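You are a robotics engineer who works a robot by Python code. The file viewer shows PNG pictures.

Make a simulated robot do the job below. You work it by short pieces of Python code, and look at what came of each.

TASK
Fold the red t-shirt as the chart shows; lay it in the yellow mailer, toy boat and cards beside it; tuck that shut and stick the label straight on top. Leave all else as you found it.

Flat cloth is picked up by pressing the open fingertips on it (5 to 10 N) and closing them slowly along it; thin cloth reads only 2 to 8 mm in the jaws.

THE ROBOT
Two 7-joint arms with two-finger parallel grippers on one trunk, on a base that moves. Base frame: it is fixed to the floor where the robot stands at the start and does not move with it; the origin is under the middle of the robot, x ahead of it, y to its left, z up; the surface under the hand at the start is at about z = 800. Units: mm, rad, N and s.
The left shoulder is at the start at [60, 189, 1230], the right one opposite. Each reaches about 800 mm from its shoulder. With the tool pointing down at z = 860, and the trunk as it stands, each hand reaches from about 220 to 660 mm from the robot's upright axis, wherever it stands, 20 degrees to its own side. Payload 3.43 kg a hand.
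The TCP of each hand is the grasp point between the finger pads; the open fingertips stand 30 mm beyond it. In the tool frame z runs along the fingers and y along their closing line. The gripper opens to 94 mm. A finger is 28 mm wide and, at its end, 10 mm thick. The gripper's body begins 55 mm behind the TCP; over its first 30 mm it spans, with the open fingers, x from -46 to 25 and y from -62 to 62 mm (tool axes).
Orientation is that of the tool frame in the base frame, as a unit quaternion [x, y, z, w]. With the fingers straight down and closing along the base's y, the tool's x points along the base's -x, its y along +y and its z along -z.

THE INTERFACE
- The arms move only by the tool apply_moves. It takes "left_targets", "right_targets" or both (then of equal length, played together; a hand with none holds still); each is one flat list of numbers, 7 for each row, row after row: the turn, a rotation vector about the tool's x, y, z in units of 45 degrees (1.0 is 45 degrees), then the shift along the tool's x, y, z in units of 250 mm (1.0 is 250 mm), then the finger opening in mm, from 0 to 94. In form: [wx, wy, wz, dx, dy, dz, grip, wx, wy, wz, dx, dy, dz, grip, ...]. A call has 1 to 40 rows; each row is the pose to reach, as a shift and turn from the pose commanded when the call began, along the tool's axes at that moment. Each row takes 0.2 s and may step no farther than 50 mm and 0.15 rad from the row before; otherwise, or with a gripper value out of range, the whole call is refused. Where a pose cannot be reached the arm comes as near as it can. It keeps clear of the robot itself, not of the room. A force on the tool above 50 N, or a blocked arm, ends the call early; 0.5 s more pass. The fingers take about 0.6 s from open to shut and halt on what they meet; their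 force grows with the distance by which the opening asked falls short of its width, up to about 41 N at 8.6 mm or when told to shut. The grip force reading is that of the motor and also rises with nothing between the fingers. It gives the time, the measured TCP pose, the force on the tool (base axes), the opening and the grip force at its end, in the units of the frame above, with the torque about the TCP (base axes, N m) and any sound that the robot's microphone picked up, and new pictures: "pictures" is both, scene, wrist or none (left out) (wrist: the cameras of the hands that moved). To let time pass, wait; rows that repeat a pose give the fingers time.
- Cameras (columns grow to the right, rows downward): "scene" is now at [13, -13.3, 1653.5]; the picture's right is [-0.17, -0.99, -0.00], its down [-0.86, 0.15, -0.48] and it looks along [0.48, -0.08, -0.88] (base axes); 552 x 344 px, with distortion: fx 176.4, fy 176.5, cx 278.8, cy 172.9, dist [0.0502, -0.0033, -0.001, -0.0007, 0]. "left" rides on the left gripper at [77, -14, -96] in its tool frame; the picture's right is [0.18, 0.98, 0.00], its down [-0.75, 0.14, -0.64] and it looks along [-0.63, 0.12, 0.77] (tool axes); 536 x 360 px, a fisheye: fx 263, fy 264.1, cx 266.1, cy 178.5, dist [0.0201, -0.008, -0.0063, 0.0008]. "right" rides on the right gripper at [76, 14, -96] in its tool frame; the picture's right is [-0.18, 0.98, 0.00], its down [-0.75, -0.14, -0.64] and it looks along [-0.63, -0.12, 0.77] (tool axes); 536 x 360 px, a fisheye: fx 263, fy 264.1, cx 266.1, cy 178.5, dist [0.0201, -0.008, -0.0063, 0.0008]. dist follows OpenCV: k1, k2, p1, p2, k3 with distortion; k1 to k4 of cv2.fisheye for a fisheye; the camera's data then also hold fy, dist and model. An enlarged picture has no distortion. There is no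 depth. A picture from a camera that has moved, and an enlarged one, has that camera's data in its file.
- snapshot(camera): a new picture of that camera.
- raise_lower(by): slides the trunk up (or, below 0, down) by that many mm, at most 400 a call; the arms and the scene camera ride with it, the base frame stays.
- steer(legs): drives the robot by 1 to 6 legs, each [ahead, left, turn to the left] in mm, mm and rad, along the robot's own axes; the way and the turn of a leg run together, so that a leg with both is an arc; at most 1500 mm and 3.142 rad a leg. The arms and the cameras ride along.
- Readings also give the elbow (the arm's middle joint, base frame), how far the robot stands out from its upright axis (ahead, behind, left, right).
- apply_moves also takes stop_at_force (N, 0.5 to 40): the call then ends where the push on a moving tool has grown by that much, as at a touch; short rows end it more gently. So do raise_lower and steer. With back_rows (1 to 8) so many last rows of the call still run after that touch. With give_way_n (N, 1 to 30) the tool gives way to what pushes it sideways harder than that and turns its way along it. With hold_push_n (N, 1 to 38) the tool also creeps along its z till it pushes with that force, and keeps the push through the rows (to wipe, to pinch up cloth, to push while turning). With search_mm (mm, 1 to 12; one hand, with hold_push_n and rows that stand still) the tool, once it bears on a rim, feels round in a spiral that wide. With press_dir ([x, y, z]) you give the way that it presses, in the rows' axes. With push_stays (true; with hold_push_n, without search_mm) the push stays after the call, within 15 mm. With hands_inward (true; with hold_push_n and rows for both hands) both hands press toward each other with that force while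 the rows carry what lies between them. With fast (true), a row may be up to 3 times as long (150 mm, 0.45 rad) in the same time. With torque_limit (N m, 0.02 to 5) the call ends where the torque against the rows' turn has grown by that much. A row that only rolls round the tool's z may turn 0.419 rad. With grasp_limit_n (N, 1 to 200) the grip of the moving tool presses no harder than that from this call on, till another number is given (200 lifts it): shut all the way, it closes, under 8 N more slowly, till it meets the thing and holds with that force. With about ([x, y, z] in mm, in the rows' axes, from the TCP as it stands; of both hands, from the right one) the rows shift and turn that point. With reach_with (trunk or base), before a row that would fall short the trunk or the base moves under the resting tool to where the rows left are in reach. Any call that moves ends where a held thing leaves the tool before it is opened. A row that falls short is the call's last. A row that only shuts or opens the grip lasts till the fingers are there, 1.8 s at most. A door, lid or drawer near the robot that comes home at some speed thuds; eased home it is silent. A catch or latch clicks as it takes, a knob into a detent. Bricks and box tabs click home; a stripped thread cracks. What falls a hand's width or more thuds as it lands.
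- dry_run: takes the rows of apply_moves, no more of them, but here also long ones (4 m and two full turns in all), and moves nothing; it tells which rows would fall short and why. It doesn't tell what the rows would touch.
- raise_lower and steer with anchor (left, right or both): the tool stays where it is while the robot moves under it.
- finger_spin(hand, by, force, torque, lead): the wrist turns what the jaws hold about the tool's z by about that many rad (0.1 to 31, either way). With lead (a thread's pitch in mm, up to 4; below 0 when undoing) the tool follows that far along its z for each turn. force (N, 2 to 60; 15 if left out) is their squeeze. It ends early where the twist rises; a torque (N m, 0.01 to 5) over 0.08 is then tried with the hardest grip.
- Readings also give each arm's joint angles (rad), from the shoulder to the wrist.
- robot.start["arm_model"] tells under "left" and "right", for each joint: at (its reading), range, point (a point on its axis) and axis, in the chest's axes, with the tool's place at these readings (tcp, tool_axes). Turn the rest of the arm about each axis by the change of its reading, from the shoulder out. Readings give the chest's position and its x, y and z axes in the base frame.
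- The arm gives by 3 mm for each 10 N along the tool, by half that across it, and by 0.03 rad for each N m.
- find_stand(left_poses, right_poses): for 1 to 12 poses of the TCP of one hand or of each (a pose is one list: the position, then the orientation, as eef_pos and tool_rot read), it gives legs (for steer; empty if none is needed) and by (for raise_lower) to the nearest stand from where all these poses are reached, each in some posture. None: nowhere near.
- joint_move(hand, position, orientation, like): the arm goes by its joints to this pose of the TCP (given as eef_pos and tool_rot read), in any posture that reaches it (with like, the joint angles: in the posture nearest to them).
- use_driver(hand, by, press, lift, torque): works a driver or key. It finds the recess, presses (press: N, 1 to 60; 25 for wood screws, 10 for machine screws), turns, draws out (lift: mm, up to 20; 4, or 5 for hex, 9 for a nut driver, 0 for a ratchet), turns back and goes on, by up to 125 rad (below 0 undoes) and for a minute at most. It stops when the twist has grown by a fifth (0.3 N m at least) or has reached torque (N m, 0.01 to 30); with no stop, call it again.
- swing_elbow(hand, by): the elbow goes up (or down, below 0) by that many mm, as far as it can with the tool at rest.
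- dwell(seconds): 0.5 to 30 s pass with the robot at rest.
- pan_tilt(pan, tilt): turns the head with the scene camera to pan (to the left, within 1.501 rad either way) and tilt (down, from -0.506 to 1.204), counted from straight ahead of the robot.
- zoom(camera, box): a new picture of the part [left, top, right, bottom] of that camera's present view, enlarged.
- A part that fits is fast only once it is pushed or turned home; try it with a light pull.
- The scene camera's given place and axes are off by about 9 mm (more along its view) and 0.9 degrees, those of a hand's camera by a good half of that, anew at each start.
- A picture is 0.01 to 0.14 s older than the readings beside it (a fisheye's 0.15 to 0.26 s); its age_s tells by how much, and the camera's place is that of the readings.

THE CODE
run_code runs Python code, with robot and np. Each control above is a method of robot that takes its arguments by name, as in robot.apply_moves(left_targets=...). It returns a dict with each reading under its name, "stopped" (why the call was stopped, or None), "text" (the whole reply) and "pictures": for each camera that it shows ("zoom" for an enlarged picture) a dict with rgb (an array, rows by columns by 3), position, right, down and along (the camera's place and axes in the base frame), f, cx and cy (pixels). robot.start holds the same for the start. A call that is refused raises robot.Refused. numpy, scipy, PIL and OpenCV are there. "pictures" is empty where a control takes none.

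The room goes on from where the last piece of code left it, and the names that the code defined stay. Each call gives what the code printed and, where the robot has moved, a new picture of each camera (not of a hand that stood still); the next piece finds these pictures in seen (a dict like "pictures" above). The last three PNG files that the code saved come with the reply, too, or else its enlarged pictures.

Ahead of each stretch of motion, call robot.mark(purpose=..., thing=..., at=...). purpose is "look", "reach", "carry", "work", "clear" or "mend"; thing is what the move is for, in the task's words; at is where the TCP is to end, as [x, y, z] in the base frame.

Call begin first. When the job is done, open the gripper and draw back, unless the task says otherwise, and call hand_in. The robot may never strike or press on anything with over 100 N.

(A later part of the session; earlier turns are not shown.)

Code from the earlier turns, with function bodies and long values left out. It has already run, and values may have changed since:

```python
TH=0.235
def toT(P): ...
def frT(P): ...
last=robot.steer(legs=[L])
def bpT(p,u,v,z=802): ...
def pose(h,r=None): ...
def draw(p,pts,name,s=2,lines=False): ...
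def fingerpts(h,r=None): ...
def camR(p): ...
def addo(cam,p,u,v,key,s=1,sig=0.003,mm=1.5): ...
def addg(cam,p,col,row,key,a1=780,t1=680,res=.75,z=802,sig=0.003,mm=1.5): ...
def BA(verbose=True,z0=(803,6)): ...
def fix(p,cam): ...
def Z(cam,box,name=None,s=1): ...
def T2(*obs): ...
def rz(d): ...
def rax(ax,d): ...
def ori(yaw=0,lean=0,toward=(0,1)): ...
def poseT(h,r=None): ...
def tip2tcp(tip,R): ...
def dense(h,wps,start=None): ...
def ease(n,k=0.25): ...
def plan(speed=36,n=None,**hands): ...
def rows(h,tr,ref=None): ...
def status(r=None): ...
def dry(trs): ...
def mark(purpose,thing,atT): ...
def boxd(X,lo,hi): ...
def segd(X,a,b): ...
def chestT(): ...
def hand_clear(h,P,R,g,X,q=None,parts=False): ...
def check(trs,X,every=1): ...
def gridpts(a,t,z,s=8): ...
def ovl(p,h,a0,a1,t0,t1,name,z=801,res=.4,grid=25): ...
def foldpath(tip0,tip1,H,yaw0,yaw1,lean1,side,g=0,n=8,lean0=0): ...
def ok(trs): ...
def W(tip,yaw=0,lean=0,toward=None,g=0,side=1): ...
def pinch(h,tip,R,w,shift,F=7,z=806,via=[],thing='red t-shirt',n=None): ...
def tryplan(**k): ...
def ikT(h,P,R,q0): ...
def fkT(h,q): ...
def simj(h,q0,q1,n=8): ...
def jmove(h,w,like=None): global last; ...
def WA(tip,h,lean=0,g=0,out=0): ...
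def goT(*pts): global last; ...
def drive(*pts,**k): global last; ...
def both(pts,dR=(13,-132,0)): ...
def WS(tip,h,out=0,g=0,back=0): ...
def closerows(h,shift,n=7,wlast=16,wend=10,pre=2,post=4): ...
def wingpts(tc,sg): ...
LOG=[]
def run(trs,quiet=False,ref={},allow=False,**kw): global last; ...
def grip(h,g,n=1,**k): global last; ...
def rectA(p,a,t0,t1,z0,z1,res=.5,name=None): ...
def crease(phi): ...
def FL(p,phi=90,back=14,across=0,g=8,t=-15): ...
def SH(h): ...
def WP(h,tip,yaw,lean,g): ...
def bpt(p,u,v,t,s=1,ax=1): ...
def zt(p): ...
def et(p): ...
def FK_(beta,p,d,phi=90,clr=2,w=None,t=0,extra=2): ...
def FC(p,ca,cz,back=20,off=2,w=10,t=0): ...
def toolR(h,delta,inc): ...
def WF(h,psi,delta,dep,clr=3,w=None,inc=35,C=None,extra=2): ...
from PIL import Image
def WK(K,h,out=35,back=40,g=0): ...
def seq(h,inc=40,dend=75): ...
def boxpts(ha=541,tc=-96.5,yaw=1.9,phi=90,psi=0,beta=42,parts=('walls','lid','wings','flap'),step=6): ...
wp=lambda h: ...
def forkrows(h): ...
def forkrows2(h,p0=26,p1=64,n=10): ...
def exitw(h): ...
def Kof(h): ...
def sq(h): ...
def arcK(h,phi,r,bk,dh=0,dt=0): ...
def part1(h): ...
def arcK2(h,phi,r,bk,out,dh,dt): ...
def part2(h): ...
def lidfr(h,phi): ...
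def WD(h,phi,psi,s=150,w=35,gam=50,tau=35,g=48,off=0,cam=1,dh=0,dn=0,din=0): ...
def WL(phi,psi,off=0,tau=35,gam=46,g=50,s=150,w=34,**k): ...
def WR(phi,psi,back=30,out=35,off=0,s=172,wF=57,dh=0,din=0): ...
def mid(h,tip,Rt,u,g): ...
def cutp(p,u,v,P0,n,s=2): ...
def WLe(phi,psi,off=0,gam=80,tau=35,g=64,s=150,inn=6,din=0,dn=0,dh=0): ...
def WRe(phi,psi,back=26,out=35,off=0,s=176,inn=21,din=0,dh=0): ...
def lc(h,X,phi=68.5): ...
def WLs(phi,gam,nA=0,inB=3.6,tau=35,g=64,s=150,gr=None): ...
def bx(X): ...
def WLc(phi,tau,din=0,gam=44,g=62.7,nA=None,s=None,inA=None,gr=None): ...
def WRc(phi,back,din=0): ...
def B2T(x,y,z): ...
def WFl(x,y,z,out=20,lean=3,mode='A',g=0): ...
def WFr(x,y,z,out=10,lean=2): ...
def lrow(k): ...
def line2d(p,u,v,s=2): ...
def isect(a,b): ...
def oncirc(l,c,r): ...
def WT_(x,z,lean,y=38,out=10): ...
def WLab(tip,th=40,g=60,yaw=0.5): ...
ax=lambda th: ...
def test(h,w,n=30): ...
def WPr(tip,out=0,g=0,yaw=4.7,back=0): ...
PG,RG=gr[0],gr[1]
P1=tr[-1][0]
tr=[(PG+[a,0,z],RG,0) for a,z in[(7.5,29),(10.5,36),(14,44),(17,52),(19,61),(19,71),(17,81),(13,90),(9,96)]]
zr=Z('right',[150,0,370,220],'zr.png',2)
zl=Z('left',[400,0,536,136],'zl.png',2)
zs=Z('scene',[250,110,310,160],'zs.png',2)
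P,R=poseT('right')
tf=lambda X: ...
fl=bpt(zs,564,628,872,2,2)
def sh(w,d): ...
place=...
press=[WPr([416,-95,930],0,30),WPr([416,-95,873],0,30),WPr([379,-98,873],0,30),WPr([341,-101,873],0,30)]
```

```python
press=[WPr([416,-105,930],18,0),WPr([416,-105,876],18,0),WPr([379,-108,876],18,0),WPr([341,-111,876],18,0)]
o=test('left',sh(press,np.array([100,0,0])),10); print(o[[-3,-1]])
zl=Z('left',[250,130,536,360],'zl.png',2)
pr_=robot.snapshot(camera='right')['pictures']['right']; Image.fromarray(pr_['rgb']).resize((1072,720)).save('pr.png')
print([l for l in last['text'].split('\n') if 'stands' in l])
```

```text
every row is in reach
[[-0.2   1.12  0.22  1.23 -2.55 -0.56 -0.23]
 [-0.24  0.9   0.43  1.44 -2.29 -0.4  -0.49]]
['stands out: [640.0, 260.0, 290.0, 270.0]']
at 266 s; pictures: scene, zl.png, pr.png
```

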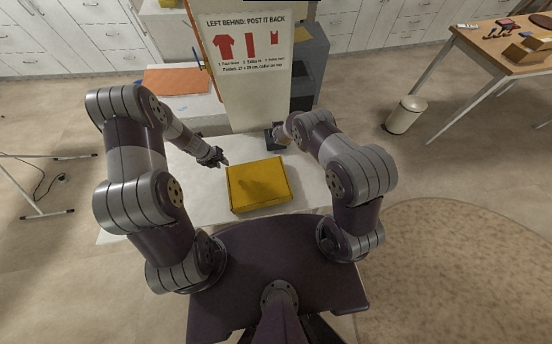

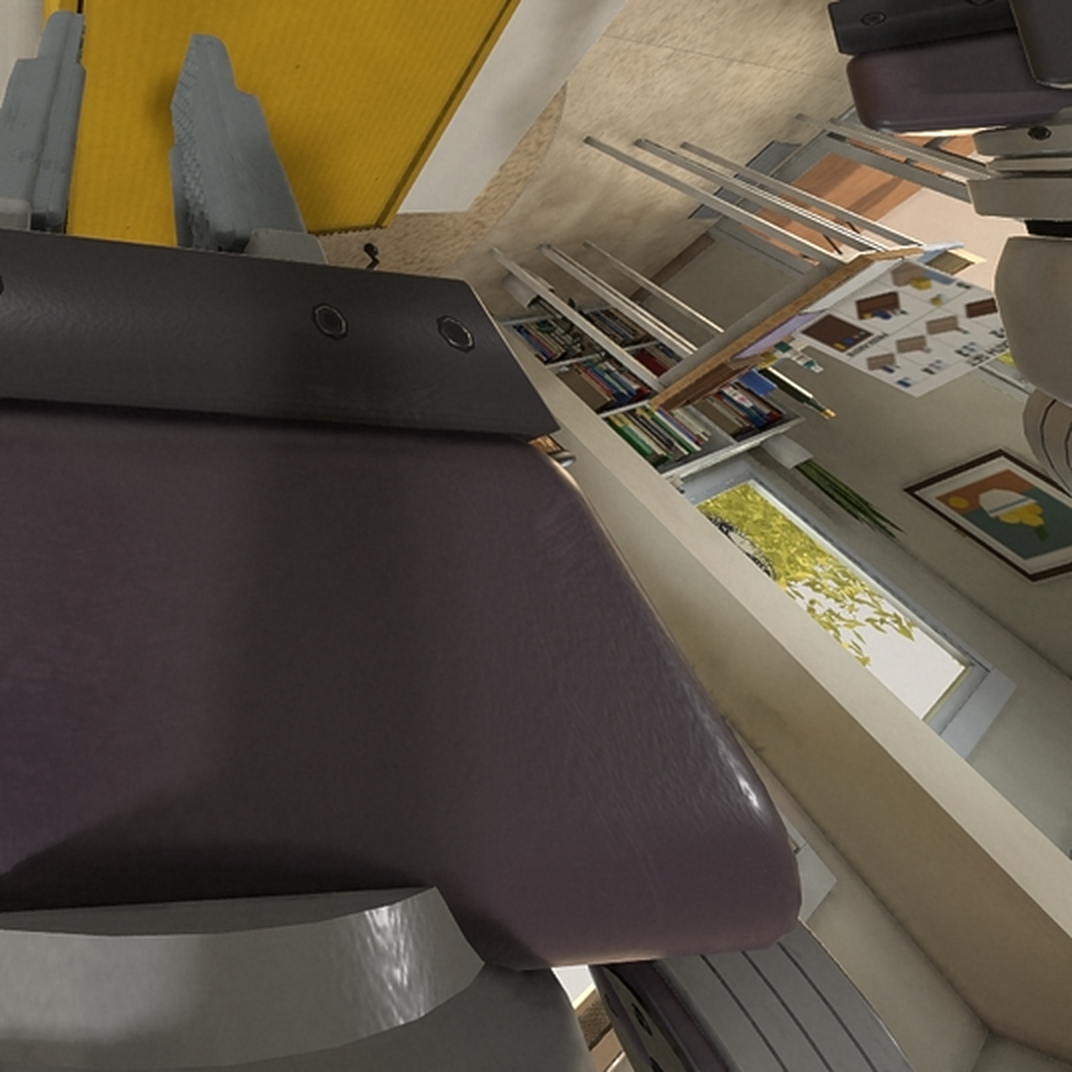

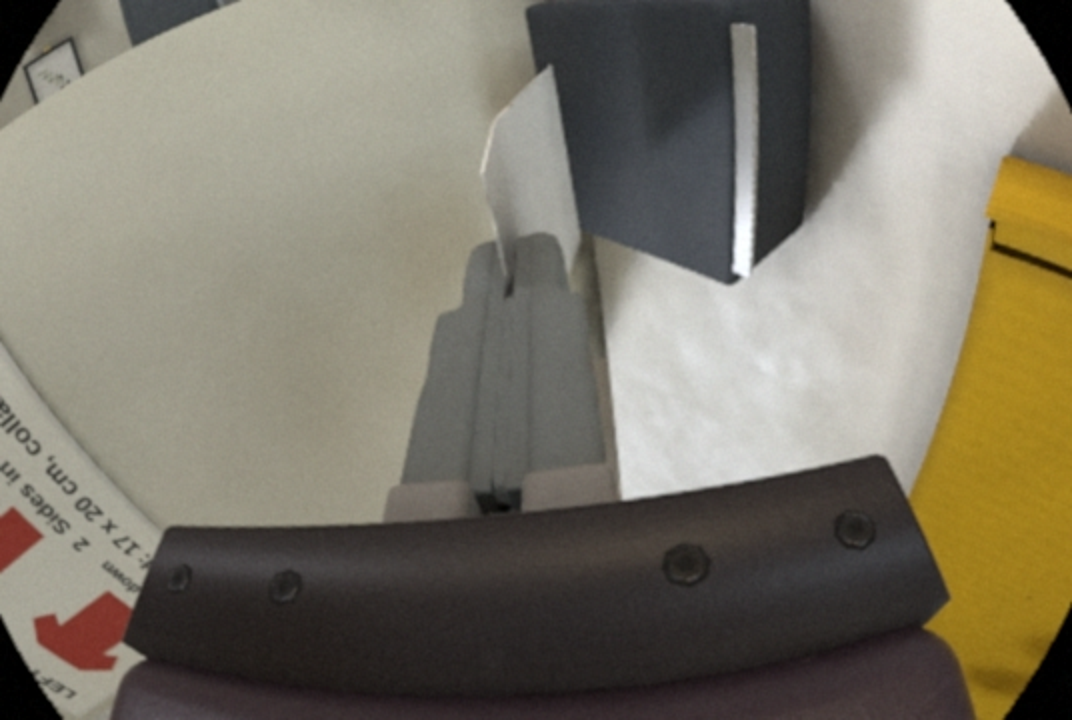

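```python
mark('carry',"label",[483,-225,995])
last=robot.steer(legs=[[-100,0,0]]); LOG.append(last['text']); status()
x,y,h=last['robot x, y, heading']; print('base',toT([x,y,0]).round(1),round(h-TH,4))
zs=Z('scene',[205,115,305,200],'zs.png',2); zr=Z('right',[200,0,536,336],'zr.png',2)
```

```text
left tcp [332.5  55.9 988.2] tip [337.8  49.1 959.5] z [ 0.18 -0.23 -0.96] F [-0.2 -0.7 -0.2] w 31.2 gf 0.1
right tcp [ 481.3 -224.5  996.1] tip [ 504.4 -224.2  976.9] z [ 0.77  0.01 -0.64] F [-0.5  0.3  0. ] w 0.4 gf 35.3
stopped None t 267.8 chest [-130. -132. 1237.]
['stops so far: 1, the hardest at 71 N']
base [-129.2 -130.7    0. ] 0.008
at 268 s; pictures: scene, right, left, zs.png, zr.png
```

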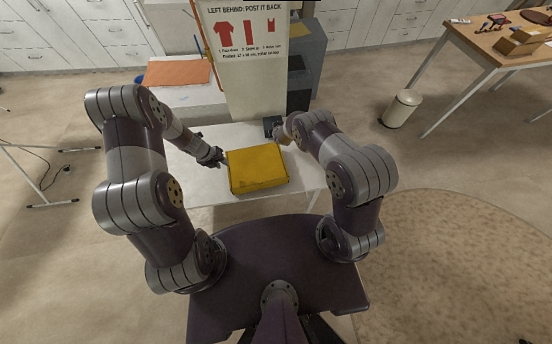

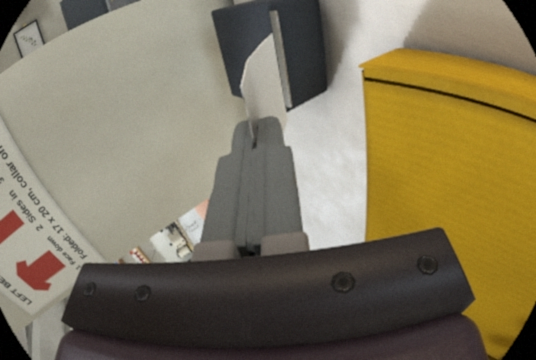

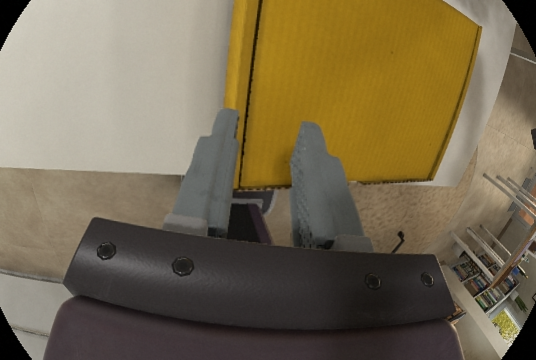

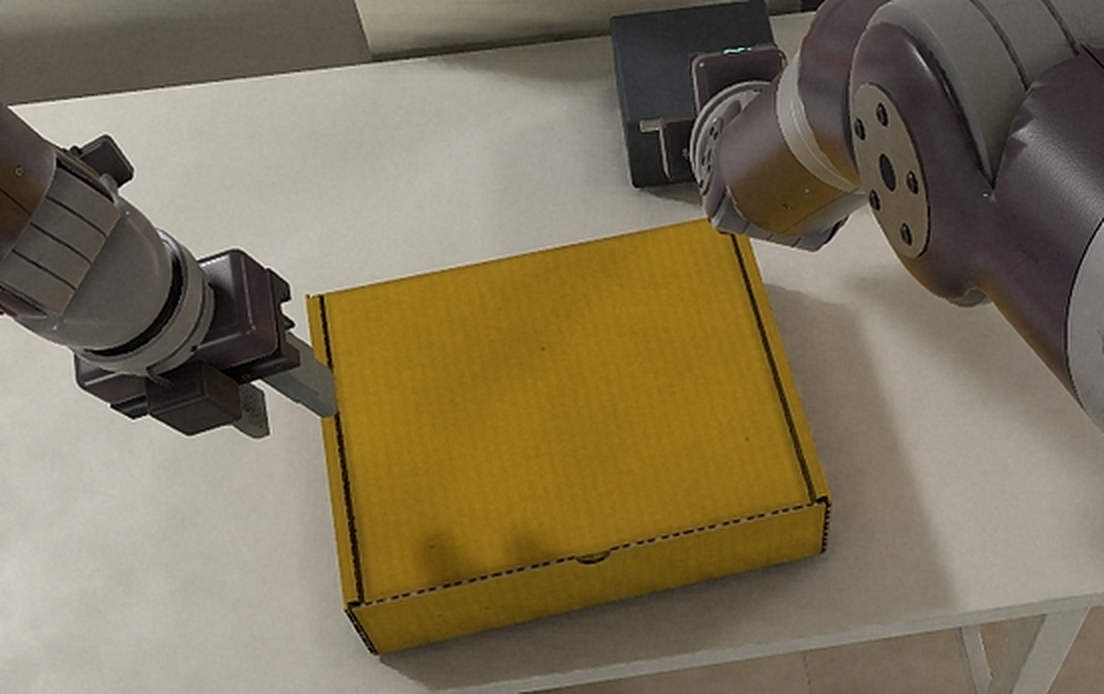

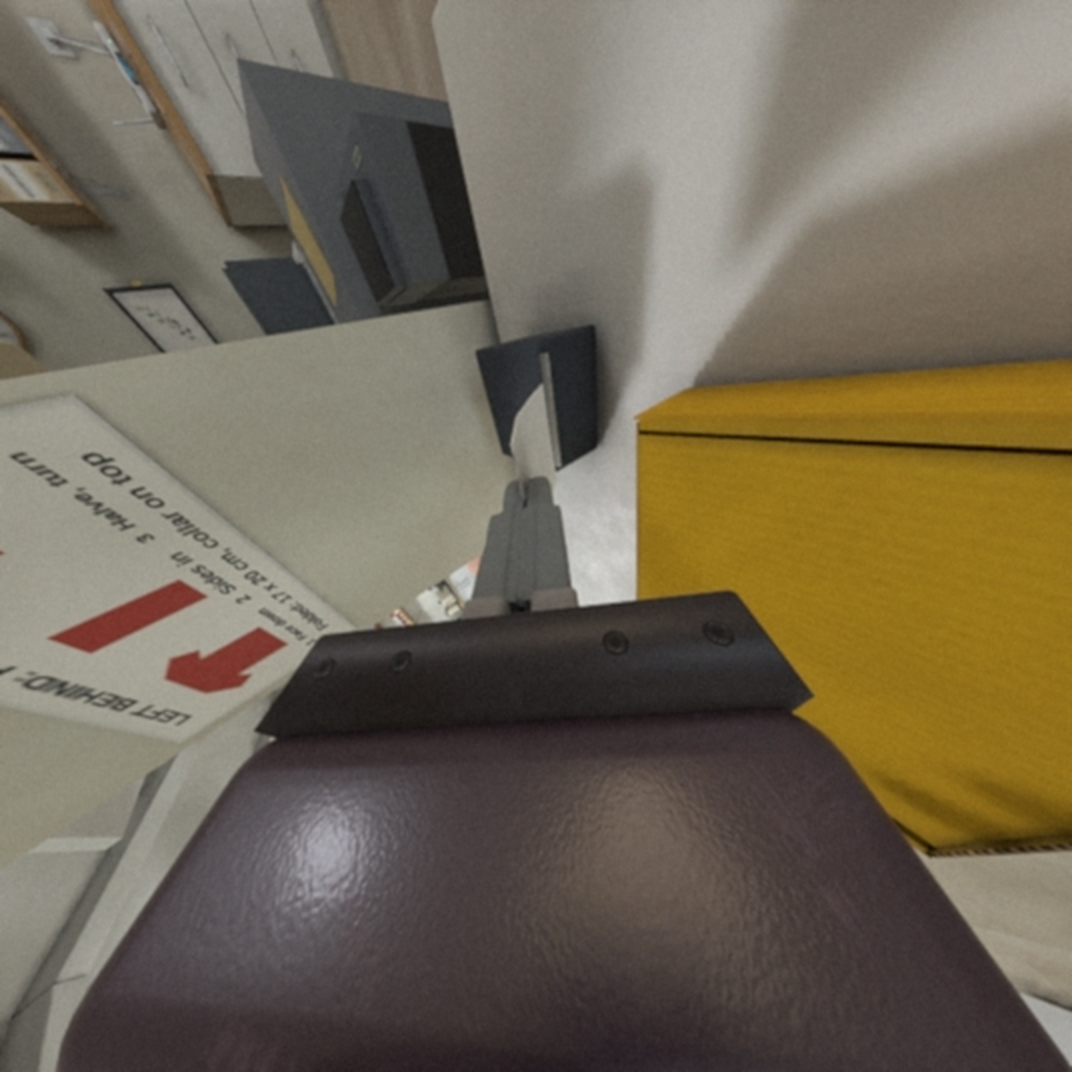

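```python
Q={k:bpt(zs,u,v,871,2,2) for k,(u,v) in dict(BL=(324,296),FL=(362,601),FR=(813,500),R2=(736,238),B2=(705,219),oFL=(345,603),oFR=(831,497)).items()}
print(Q)
ang=lambda p,q:np.degrees(np.arctan2(q[1]-p[1],q[0]-p[0]))
print('left',ang(Q['FL'],Q['BL']),'right',ang(Q['FR'],Q['R2']),'front',ang(Q['FR'],Q['FL'])-90,'back',ang(Q['B2'],Q['BL'])-90)
print('by right cam: seam',ang(bpt(zr,1065,451,872,2,2),bpt(zr,642,432,872,2,2)),'back',ang(bpt(zr,638,440,872,2,2),bpt(zr,638,590,872,2,2))-90,bpt(zr,640,432,872,2,2))
LC=(Q['BL']+Q['FR'])/2; print('lid centre',LC,np.linalg.norm(Q['BL']-Q['FL']),np.linalg.norm(Q['FR']-Q['FL']))
```

```text
{'BL': array([474.7,  50.1, 871. ]), 'FL': array([249.3,  30.6, 871. ]), 'FR': array([ 276.1, -244.9,  871. ]), 'R2': array([ 481.9, -227.6,  871. ]), 'B2': array([ 501.2, -209. ,  871. ]), 'oFL': array([249.4,  40.5, 871. ]), 'oFR': array([ 276.5, -256.3,  871. ])}
left 4.944510929449981 right 4.805111948924754 front 5.556118586793431 back 5.83974099867163
by right cam: seam 5.518500722025932 back 6.142874357621537 [ 508.6 -225.8  872. ]
lid centre [375.4 -97.4 871. ] 226.24192803280295 276.800451589227
at 268 s; pictures: none, as the robot has not moved
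```

```python
YL=5.2; e1=rz(YL)@np.array([1.,0,0]); e2=rz(YL)@np.array([0,1.,0]); ZL=872.
Fr=np.array([381.,-98,ZL])+56.5*e1+2*e2
def lay(al,extra=0,up=0):
    a=np.radians(al); H=Fr+(extra-75.3*np.cos(a))*e1+[0,0,75.3*np.sin(a)+up]
    return WLab(H-13.6*e1+[0,0,11.4],40,0,YL)
p0=lay(54,5,16); print(p0[0]+30*p0[1][:,2])
wr=[WLab([440,-150,975],40,0,3.5),p0]
wl=[WPr([450,10,945],20,0,YL)]
trs=ok(plan(speed=22,left=wl,right=wr)); print(len(trs['left']))
mark('carry',"label",p0[0])
r=run(trs,pictures='both',allow=True)
zs=Z('scene',[220,130,300,200],'zs.png',2); zr=Z('right',[130,0,430,300],'zr.png',2); zl=Z('left',[236,0,536,300],'zl.png',2)
```

```text
[384.4435255  -95.67834941 960.31897968]
10
left tcp [450.9  20.9 971.7] tip [451.7  10.7 943.5] z [ 0.03 -0.34 -0.94] F [ 0.  -0.3  0.1] w 0.0 gf 31.8
right tcp [363.4 -97.4 978.1] tip [386.4 -95.3 958.9] z [ 0.77  0.07 -0.64] F [-0.6  0.4 -0.1] w 0.4 gf 36.1
stopped None t 270.3 chest [-128. -132. 1237.]
["left joints allow a turn about the tool's z of: [2.618, -3.316]", "right joints allow a turn about the tool's z of: [5.236, -1.222]", 'stops so far: 1, the hardest at 71 N']
at 270 s; pictures: scene, right, left, zs.png, zr.png, zl.png
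```

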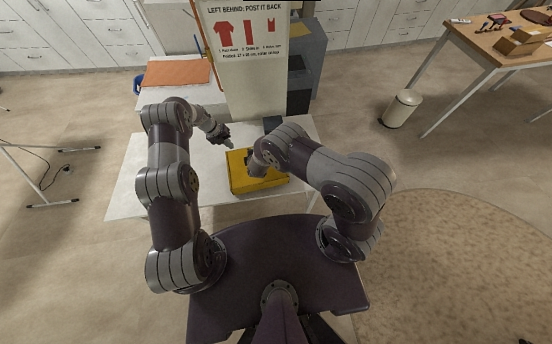

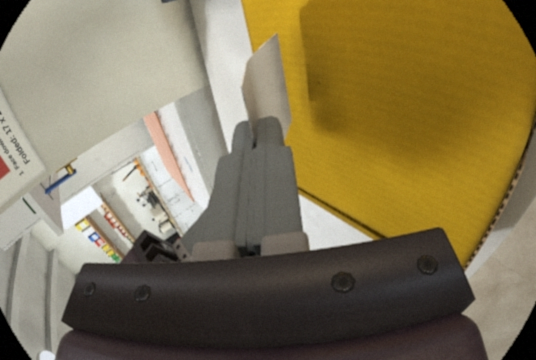

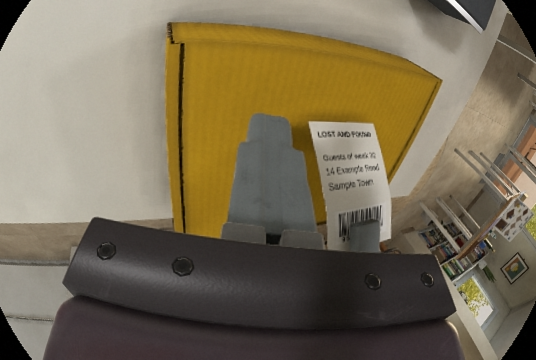

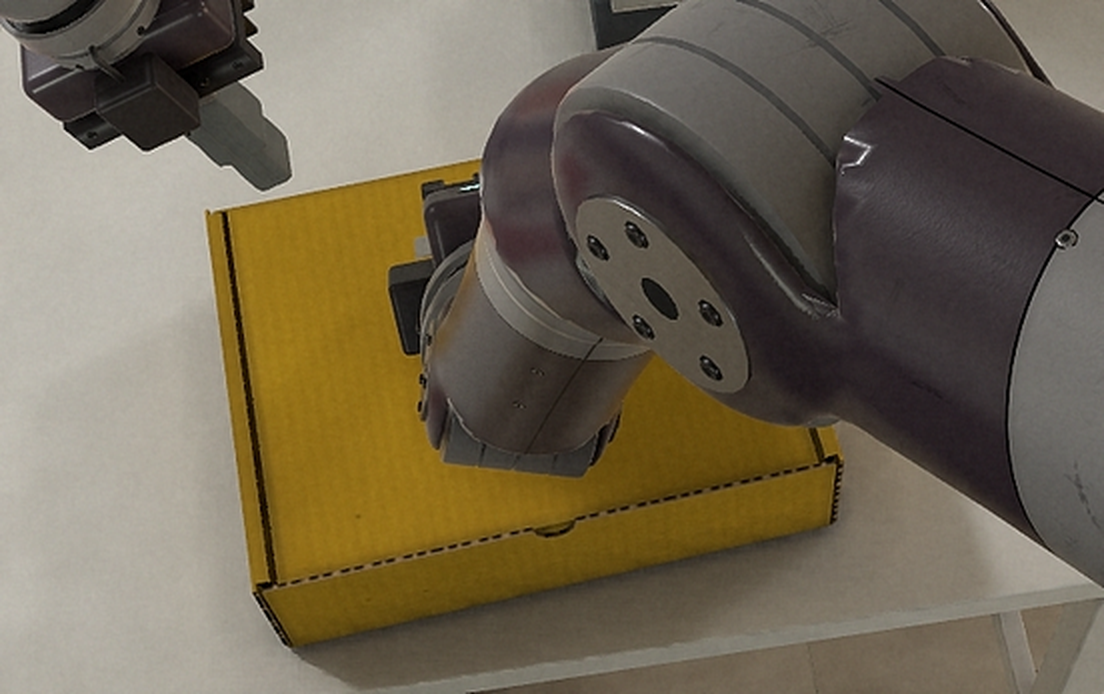

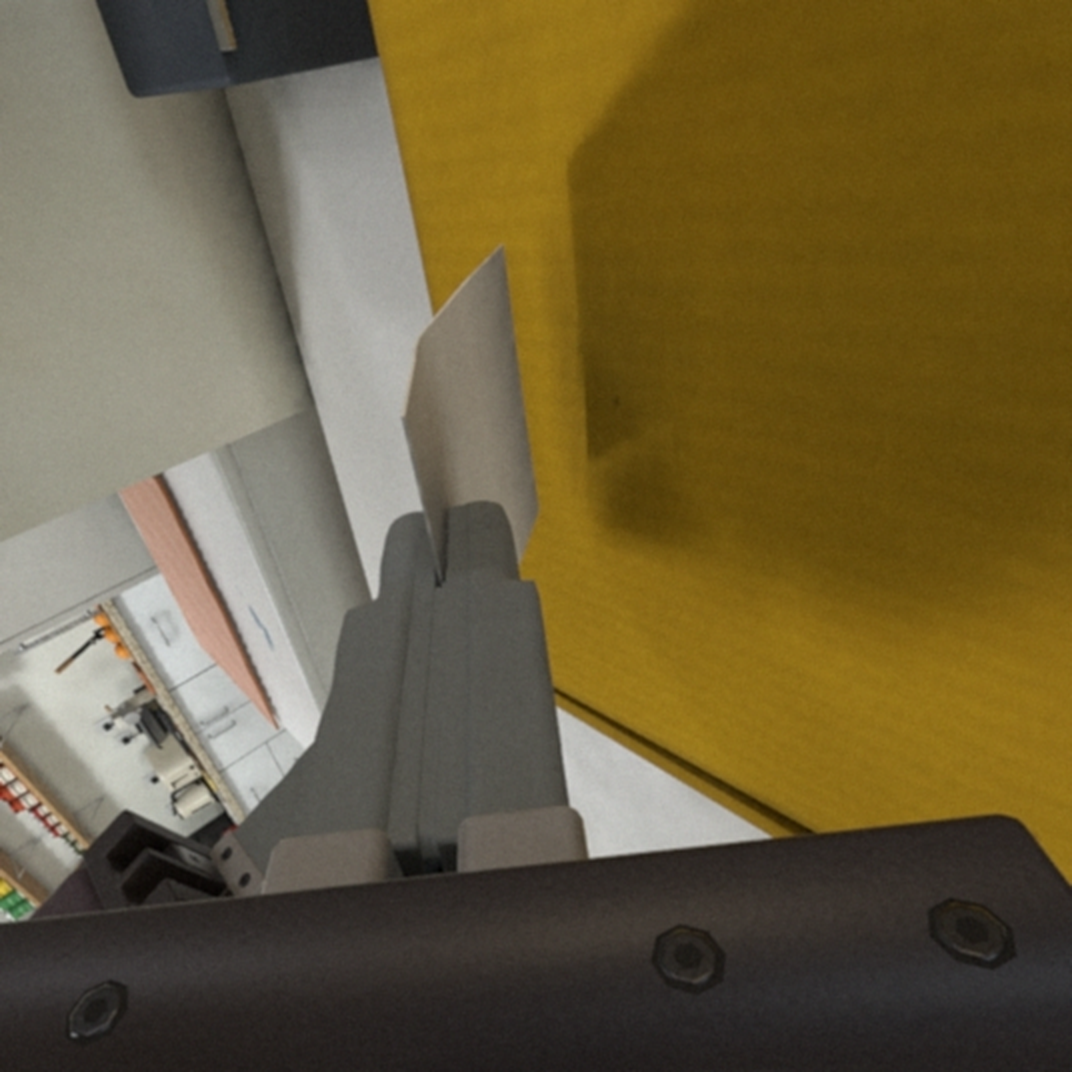

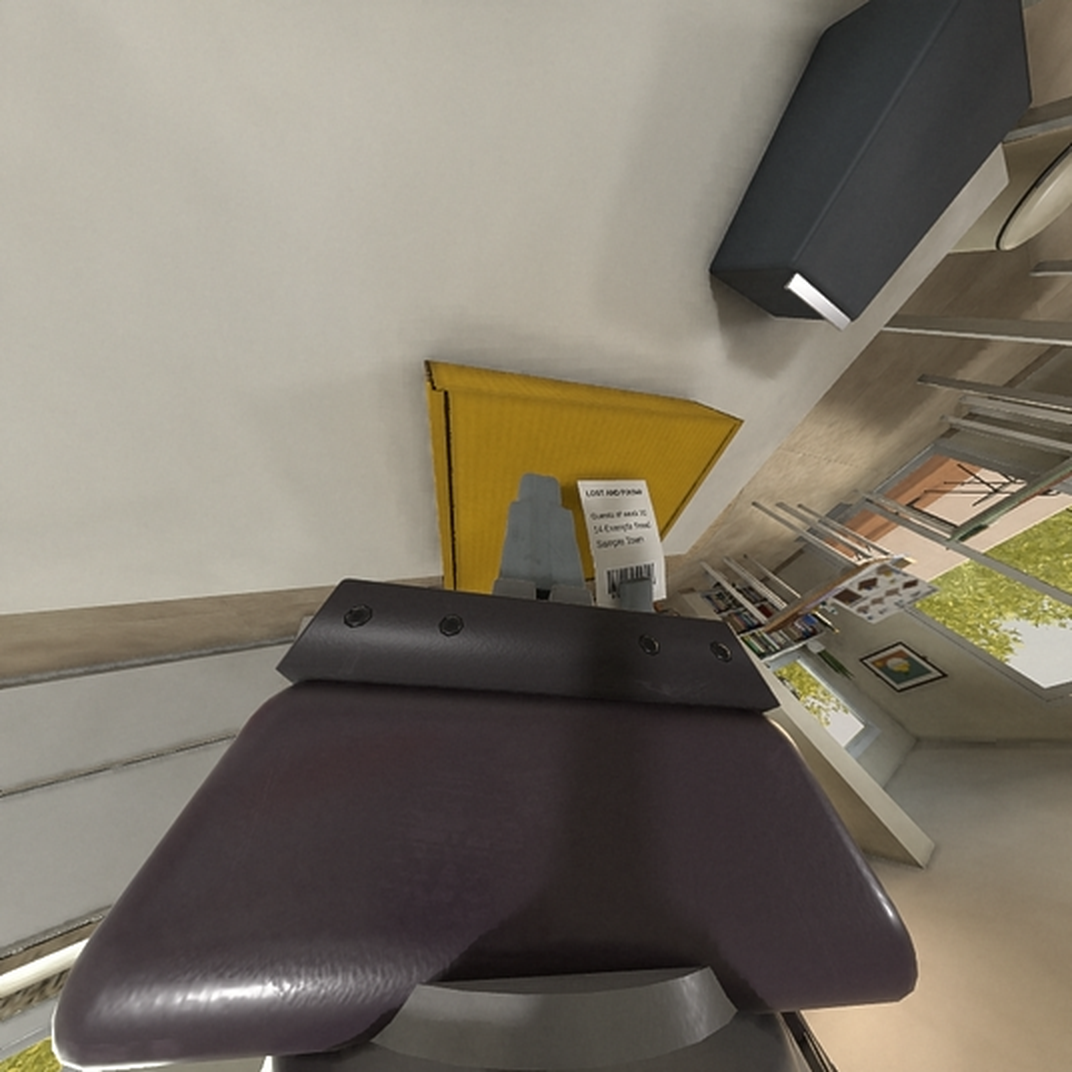

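```python
zl=Z('left',[290,90,410,240],'zl.png',2)
```

```text
at 270 s; pictures: zl.png
```

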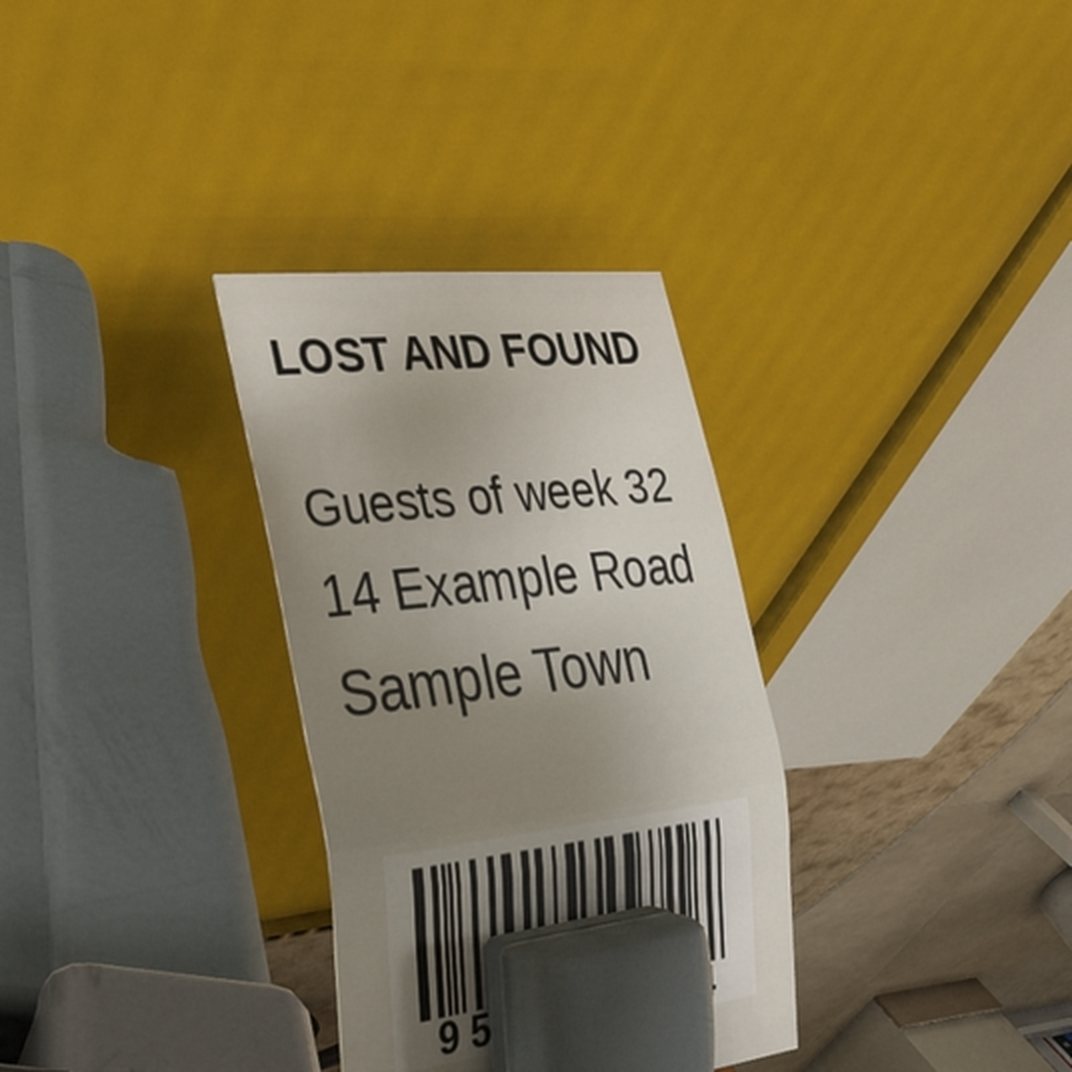

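```python
for z in(884,888):
    a,b=bpt(zl,661,272,z,2,2),bpt(zl,214,275,z,2,2); print('left cam',z,a,b,ang(a,b)-90,np.linalg.norm(a-b))
    a,b=bpt(zr,502,245,z,2,2),bpt(zr,538,511,z,2,2); print('right cam',z,a,b,ang(a,b)-90,np.linalg.norm(a-b))
print('seam by left',ang(bpt(zl,760,640,873,2,2),bpt(zl,1068,180,873,2,2)))
a,b=bpt(zr,368,3,872,2,2),bpt(zr,433,310,872,2,2); print('back edge by right',a,b,ang(a,b)-90)
print('tri',T2((zl,661,272,2),(zr,502,245,2)),T2((zl,214,275,2),(zr,538,511,2)))
```

```text
left cam 884 [ 441.5 -130.1  884. ] [434.5 -54.2 884. ] 5.269289724459426 76.22210965330203
right cam 884 [ 452.2 -129.2  884. ] [444.1 -51.5 884. ] 5.951422278879349 78.12105990064394
left cam 888 [ 443.4 -125.2  888. ] [436.6 -51.2 888. ] 5.2502727297330125 74.31177564827797
right cam 888 [ 447.7 -130.5  888. ] [439.8 -55.  888. ] 5.973450420748691 75.91218611000477
seam by left 5.666868426336518
back edge by right [ 513.9 -180.3  872. ] [ 504.  -102.6  872. ] 7.261110581107275
tri (array([ 444., -129.,  888.]), [2.9, 2.9]) (array([438., -53., 888.]), [2.5, 2.5])
at 270 s; pictures: none, as the robot has not moved
```

```python
YL=5.6; e1=rz(YL)@np.array([1.,0,0]); e2=rz(YL)@np.array([0,1.,0])
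Fr=np.array([381.,-98,ZL])+56.5*e1+1*e2
tr=[lay(54,5,10),lay(54,5,3)]+[lay(al,5*al/54) for al in(51,46,41,36,31,26,21,16,12,8,5,2.5,1)]
ok({'right':tr})
mark('carry',"label",tr[-1][0])
r=run({'right':tr},pictures='both',allow=True,stop_at_force=3)
zr=Z('right',[130,0,430,300],'zr.png',2); zl=Z('left',[270,70,430,230],'zl.png',2)
```

```text
left tcp [450.8  20.8 971.7] tip [451.8  10.6 943.5] z [ 0.03 -0.34 -0.94] F [ 0.  -0.3 -0.1] w 0.0 gf 32.2
right tcp [ 325.3 -102.4  904.1] tip [ 348.  -100.1  884.7] z [ 0.76  0.07 -0.65] F [-0.4  0.5  0.2] w 0.4 gf 35.2
stopped None t 274.3 chest [-128. -132. 1237.]
["right joints allow a turn about the tool's z of: [4.887, -1.396]", 'stops so far: 1, the hardest at 71 N']
at 274 s; pictures: scene, right, zr.png, zl.png
```

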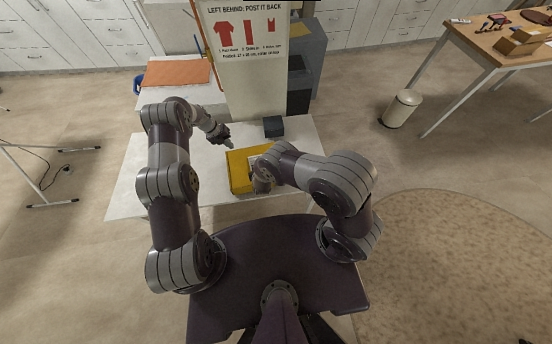

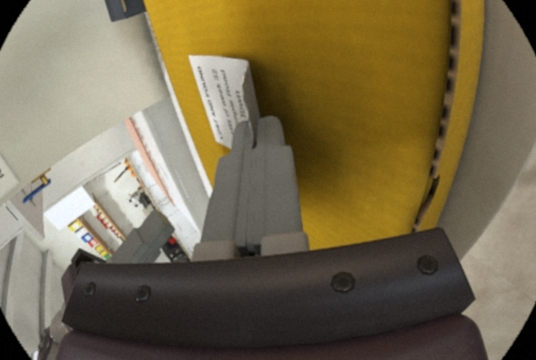

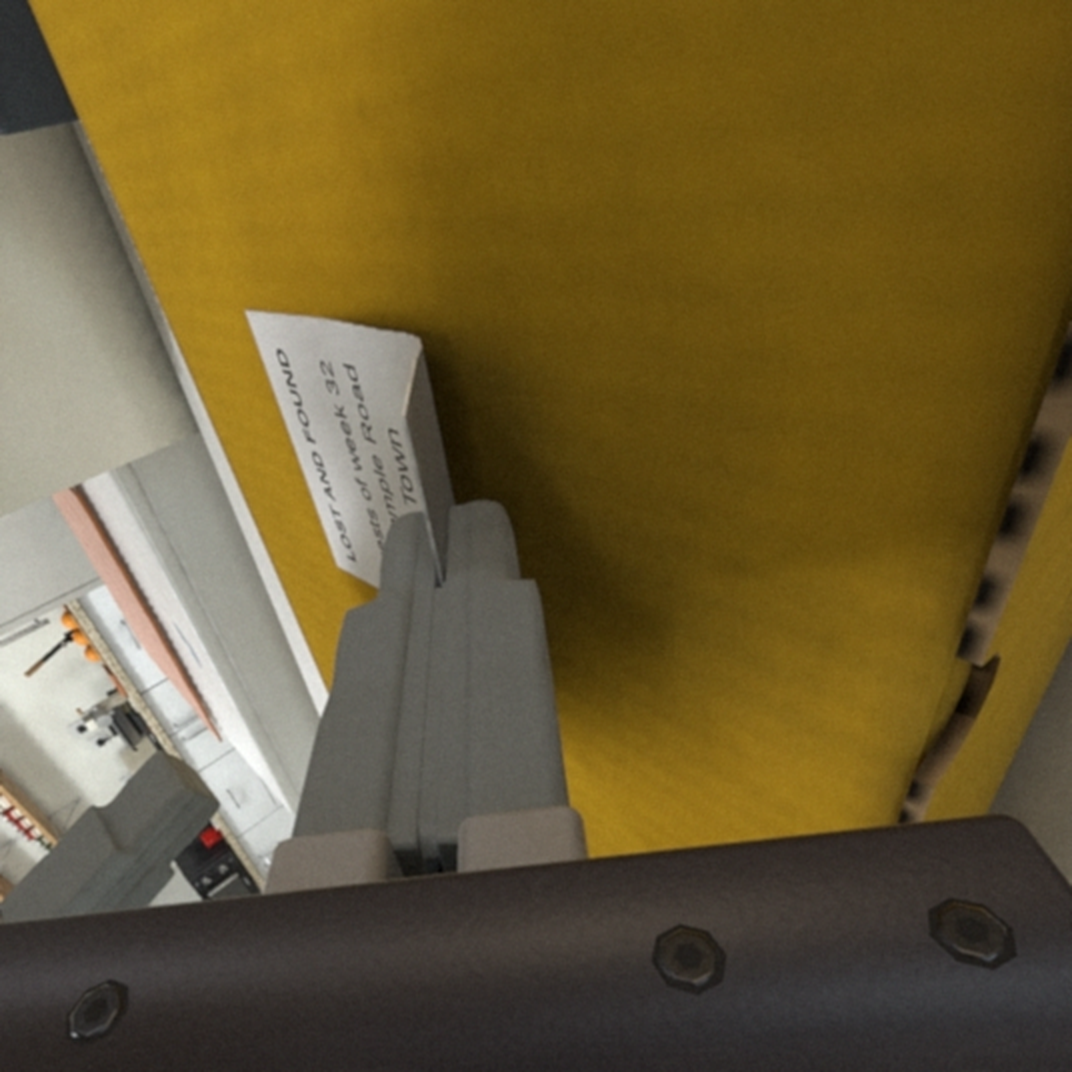

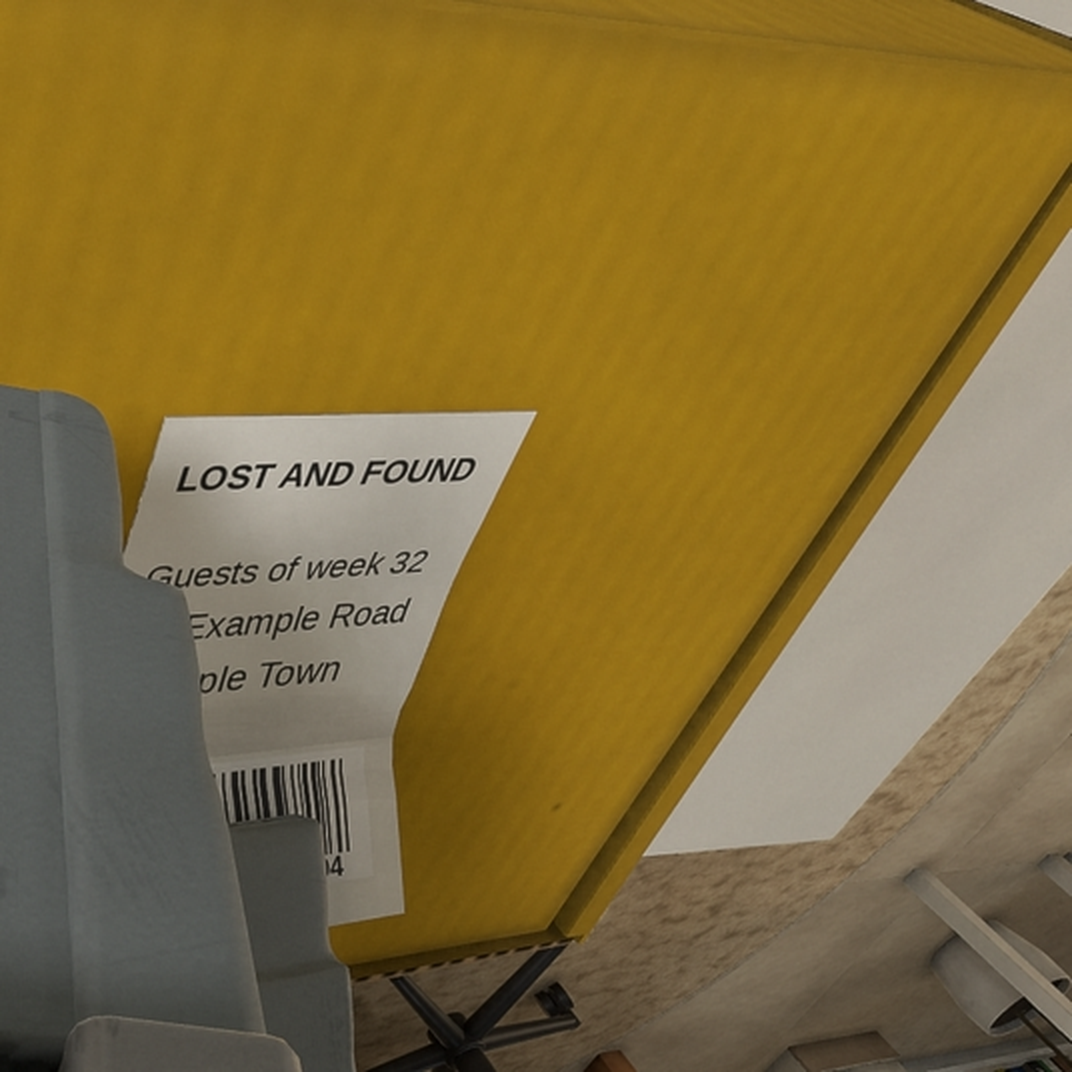

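```python
z=871
a,b=bpt(zl,537,412,z,2,2),bpt(zl,164,418,z,2,2); c=bpt(zl,456,575,z,2,2); print('far edge',a,b,ang(a,b)-90,np.linalg.norm(a-b),'side',ang(c,a),np.linalg.norm(a-c))
print('seam',ang(bpt(zl,556,927,z,2,2),bpt(zl,1068,167,z,2,2)),'front',ang(bpt(zl,570,943,z,2,2),bpt(zl,360,978,z,2,2))-90)
M=(a+b)/2; S3=M-19*e1; print('strip 3 centre',S3)
def press(S,up,out=18):
    "outer fingertip edge over S"
    R=WPr([0,0,0],out,0,YL)[1]; ys=-np.sign(R[2,1]); off=R@np.array([0,10*ys,30]); return (np.array([S[0],S[1],872+up])-off,R,0)
wl=[press(S3+[8,35,0],45),press(S3,14)]
trs=ok(plan(speed=26,left=wl)); print(len(trs['left']))
P,R=poseT('right')
def handpts(P,R,g):
    pts=[]
    for (x0,x1,y0,y1,z0,z1) in[(-14,14,g/2,g/2+10,0,30),(-14,14,-g/2-10,-g/2,0,30),(-16,16,-g/2-16,g/2+16,-55,5),(-46,27,-56,56,-115,-55)]:
        pts+=[[x,y,z] for x in np.linspace(x0,x1,5) for y in np.linspace(y0,y1,7) for z in np.linspace(z0,z1,6)]
    return np.array(pts)@R.T+P
check({'left':trs['left']+[press(S3,0)]},handpts(P,R,14),1)
```

```text
far edge [ 435.2 -129.4  871. ] [427.4 -54.2 871. ] 5.921737460226723 75.60343907521668 side 4.657069798724492 35.71792267195837
seam 5.137299567461625 front 4.325060434738489
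strip 3 centre [412.3906794 -93.6540751 871.       ]
7
left [(111, 'body'), (95, 'body'), (77, 'f1'), (62, 'f1'), (49, 'f2'), (42, 'f2'), (39, 'f2b'), (38, 'f2b')] q [-0.19  1.15  0.18  1.23 -2.56 -0.57 -0.21]
at 274 s; pictures: scene
```

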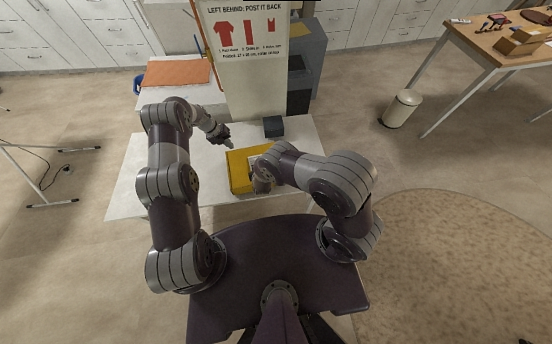

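```python
trs=ok(plan(speed=24,left=[press(S3+[8,35,0],42),press(S3+[0,3,0],16),press(S3,7)]))
mark('work',"label",press(S3,0)[0])
r=run(trs,allow=True,quiet=True)
Rl=poseT('left')[1]; dn=[float(x) for x in Rl.T@[0,0,-1.]]
last=robot.apply_moves(left_targets=[0,0,0,0,0,0,0.]*7,hold_push_n=11,press_dir=dn,push_stays=True,pictures='both'); LOG.append(last['text']); status()
print([l for l in last['text'].split('\n')[-6:]])
zr=Z('right',[130,0,430,300],'zr.png',2); zl=Z('left',[140,20,400,280],'zl.png',2)
```

```text
left tcp [412.8 -94.3 904.4] tip [ 413.7 -103.7  875.9] z [ 0.03 -0.31 -0.95] F [-2.5  0.4  9.7] w 0.0 gf 31.4
right tcp [ 325.2 -102.7  904.2] tip [ 348.  -100.3  884.8] z [ 0.76  0.08 -0.65] F [0.3 0.9 0. ] w 0.4 gf 35.5
stopped None t 278.1 chest [-129. -132. 1237.]
["left joints allow a turn about the tool's z of: [2.793, -3.142]", 'stops so far: 1, the hardest at 71 N']
['robot x, y, heading: [-95.2, -157.2, 0.243]', 'stands out: [640.0, 250.0, 270.0, 280.0]', 'chest position: [-94.9, -158.5, 1237.4]', 'chest axes: [[0.9711, 0.2387, -0.0008], [-0.2387, 0.9711, -0.0004], [0.0007, 0.0006, 1.0]]', 'head pan, tilt: [-0.171, 1.065]', 'stops so far: 1, the hardest at 71 N']
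at 278 s; pictures: scene, left, zr.png, zl.png
```

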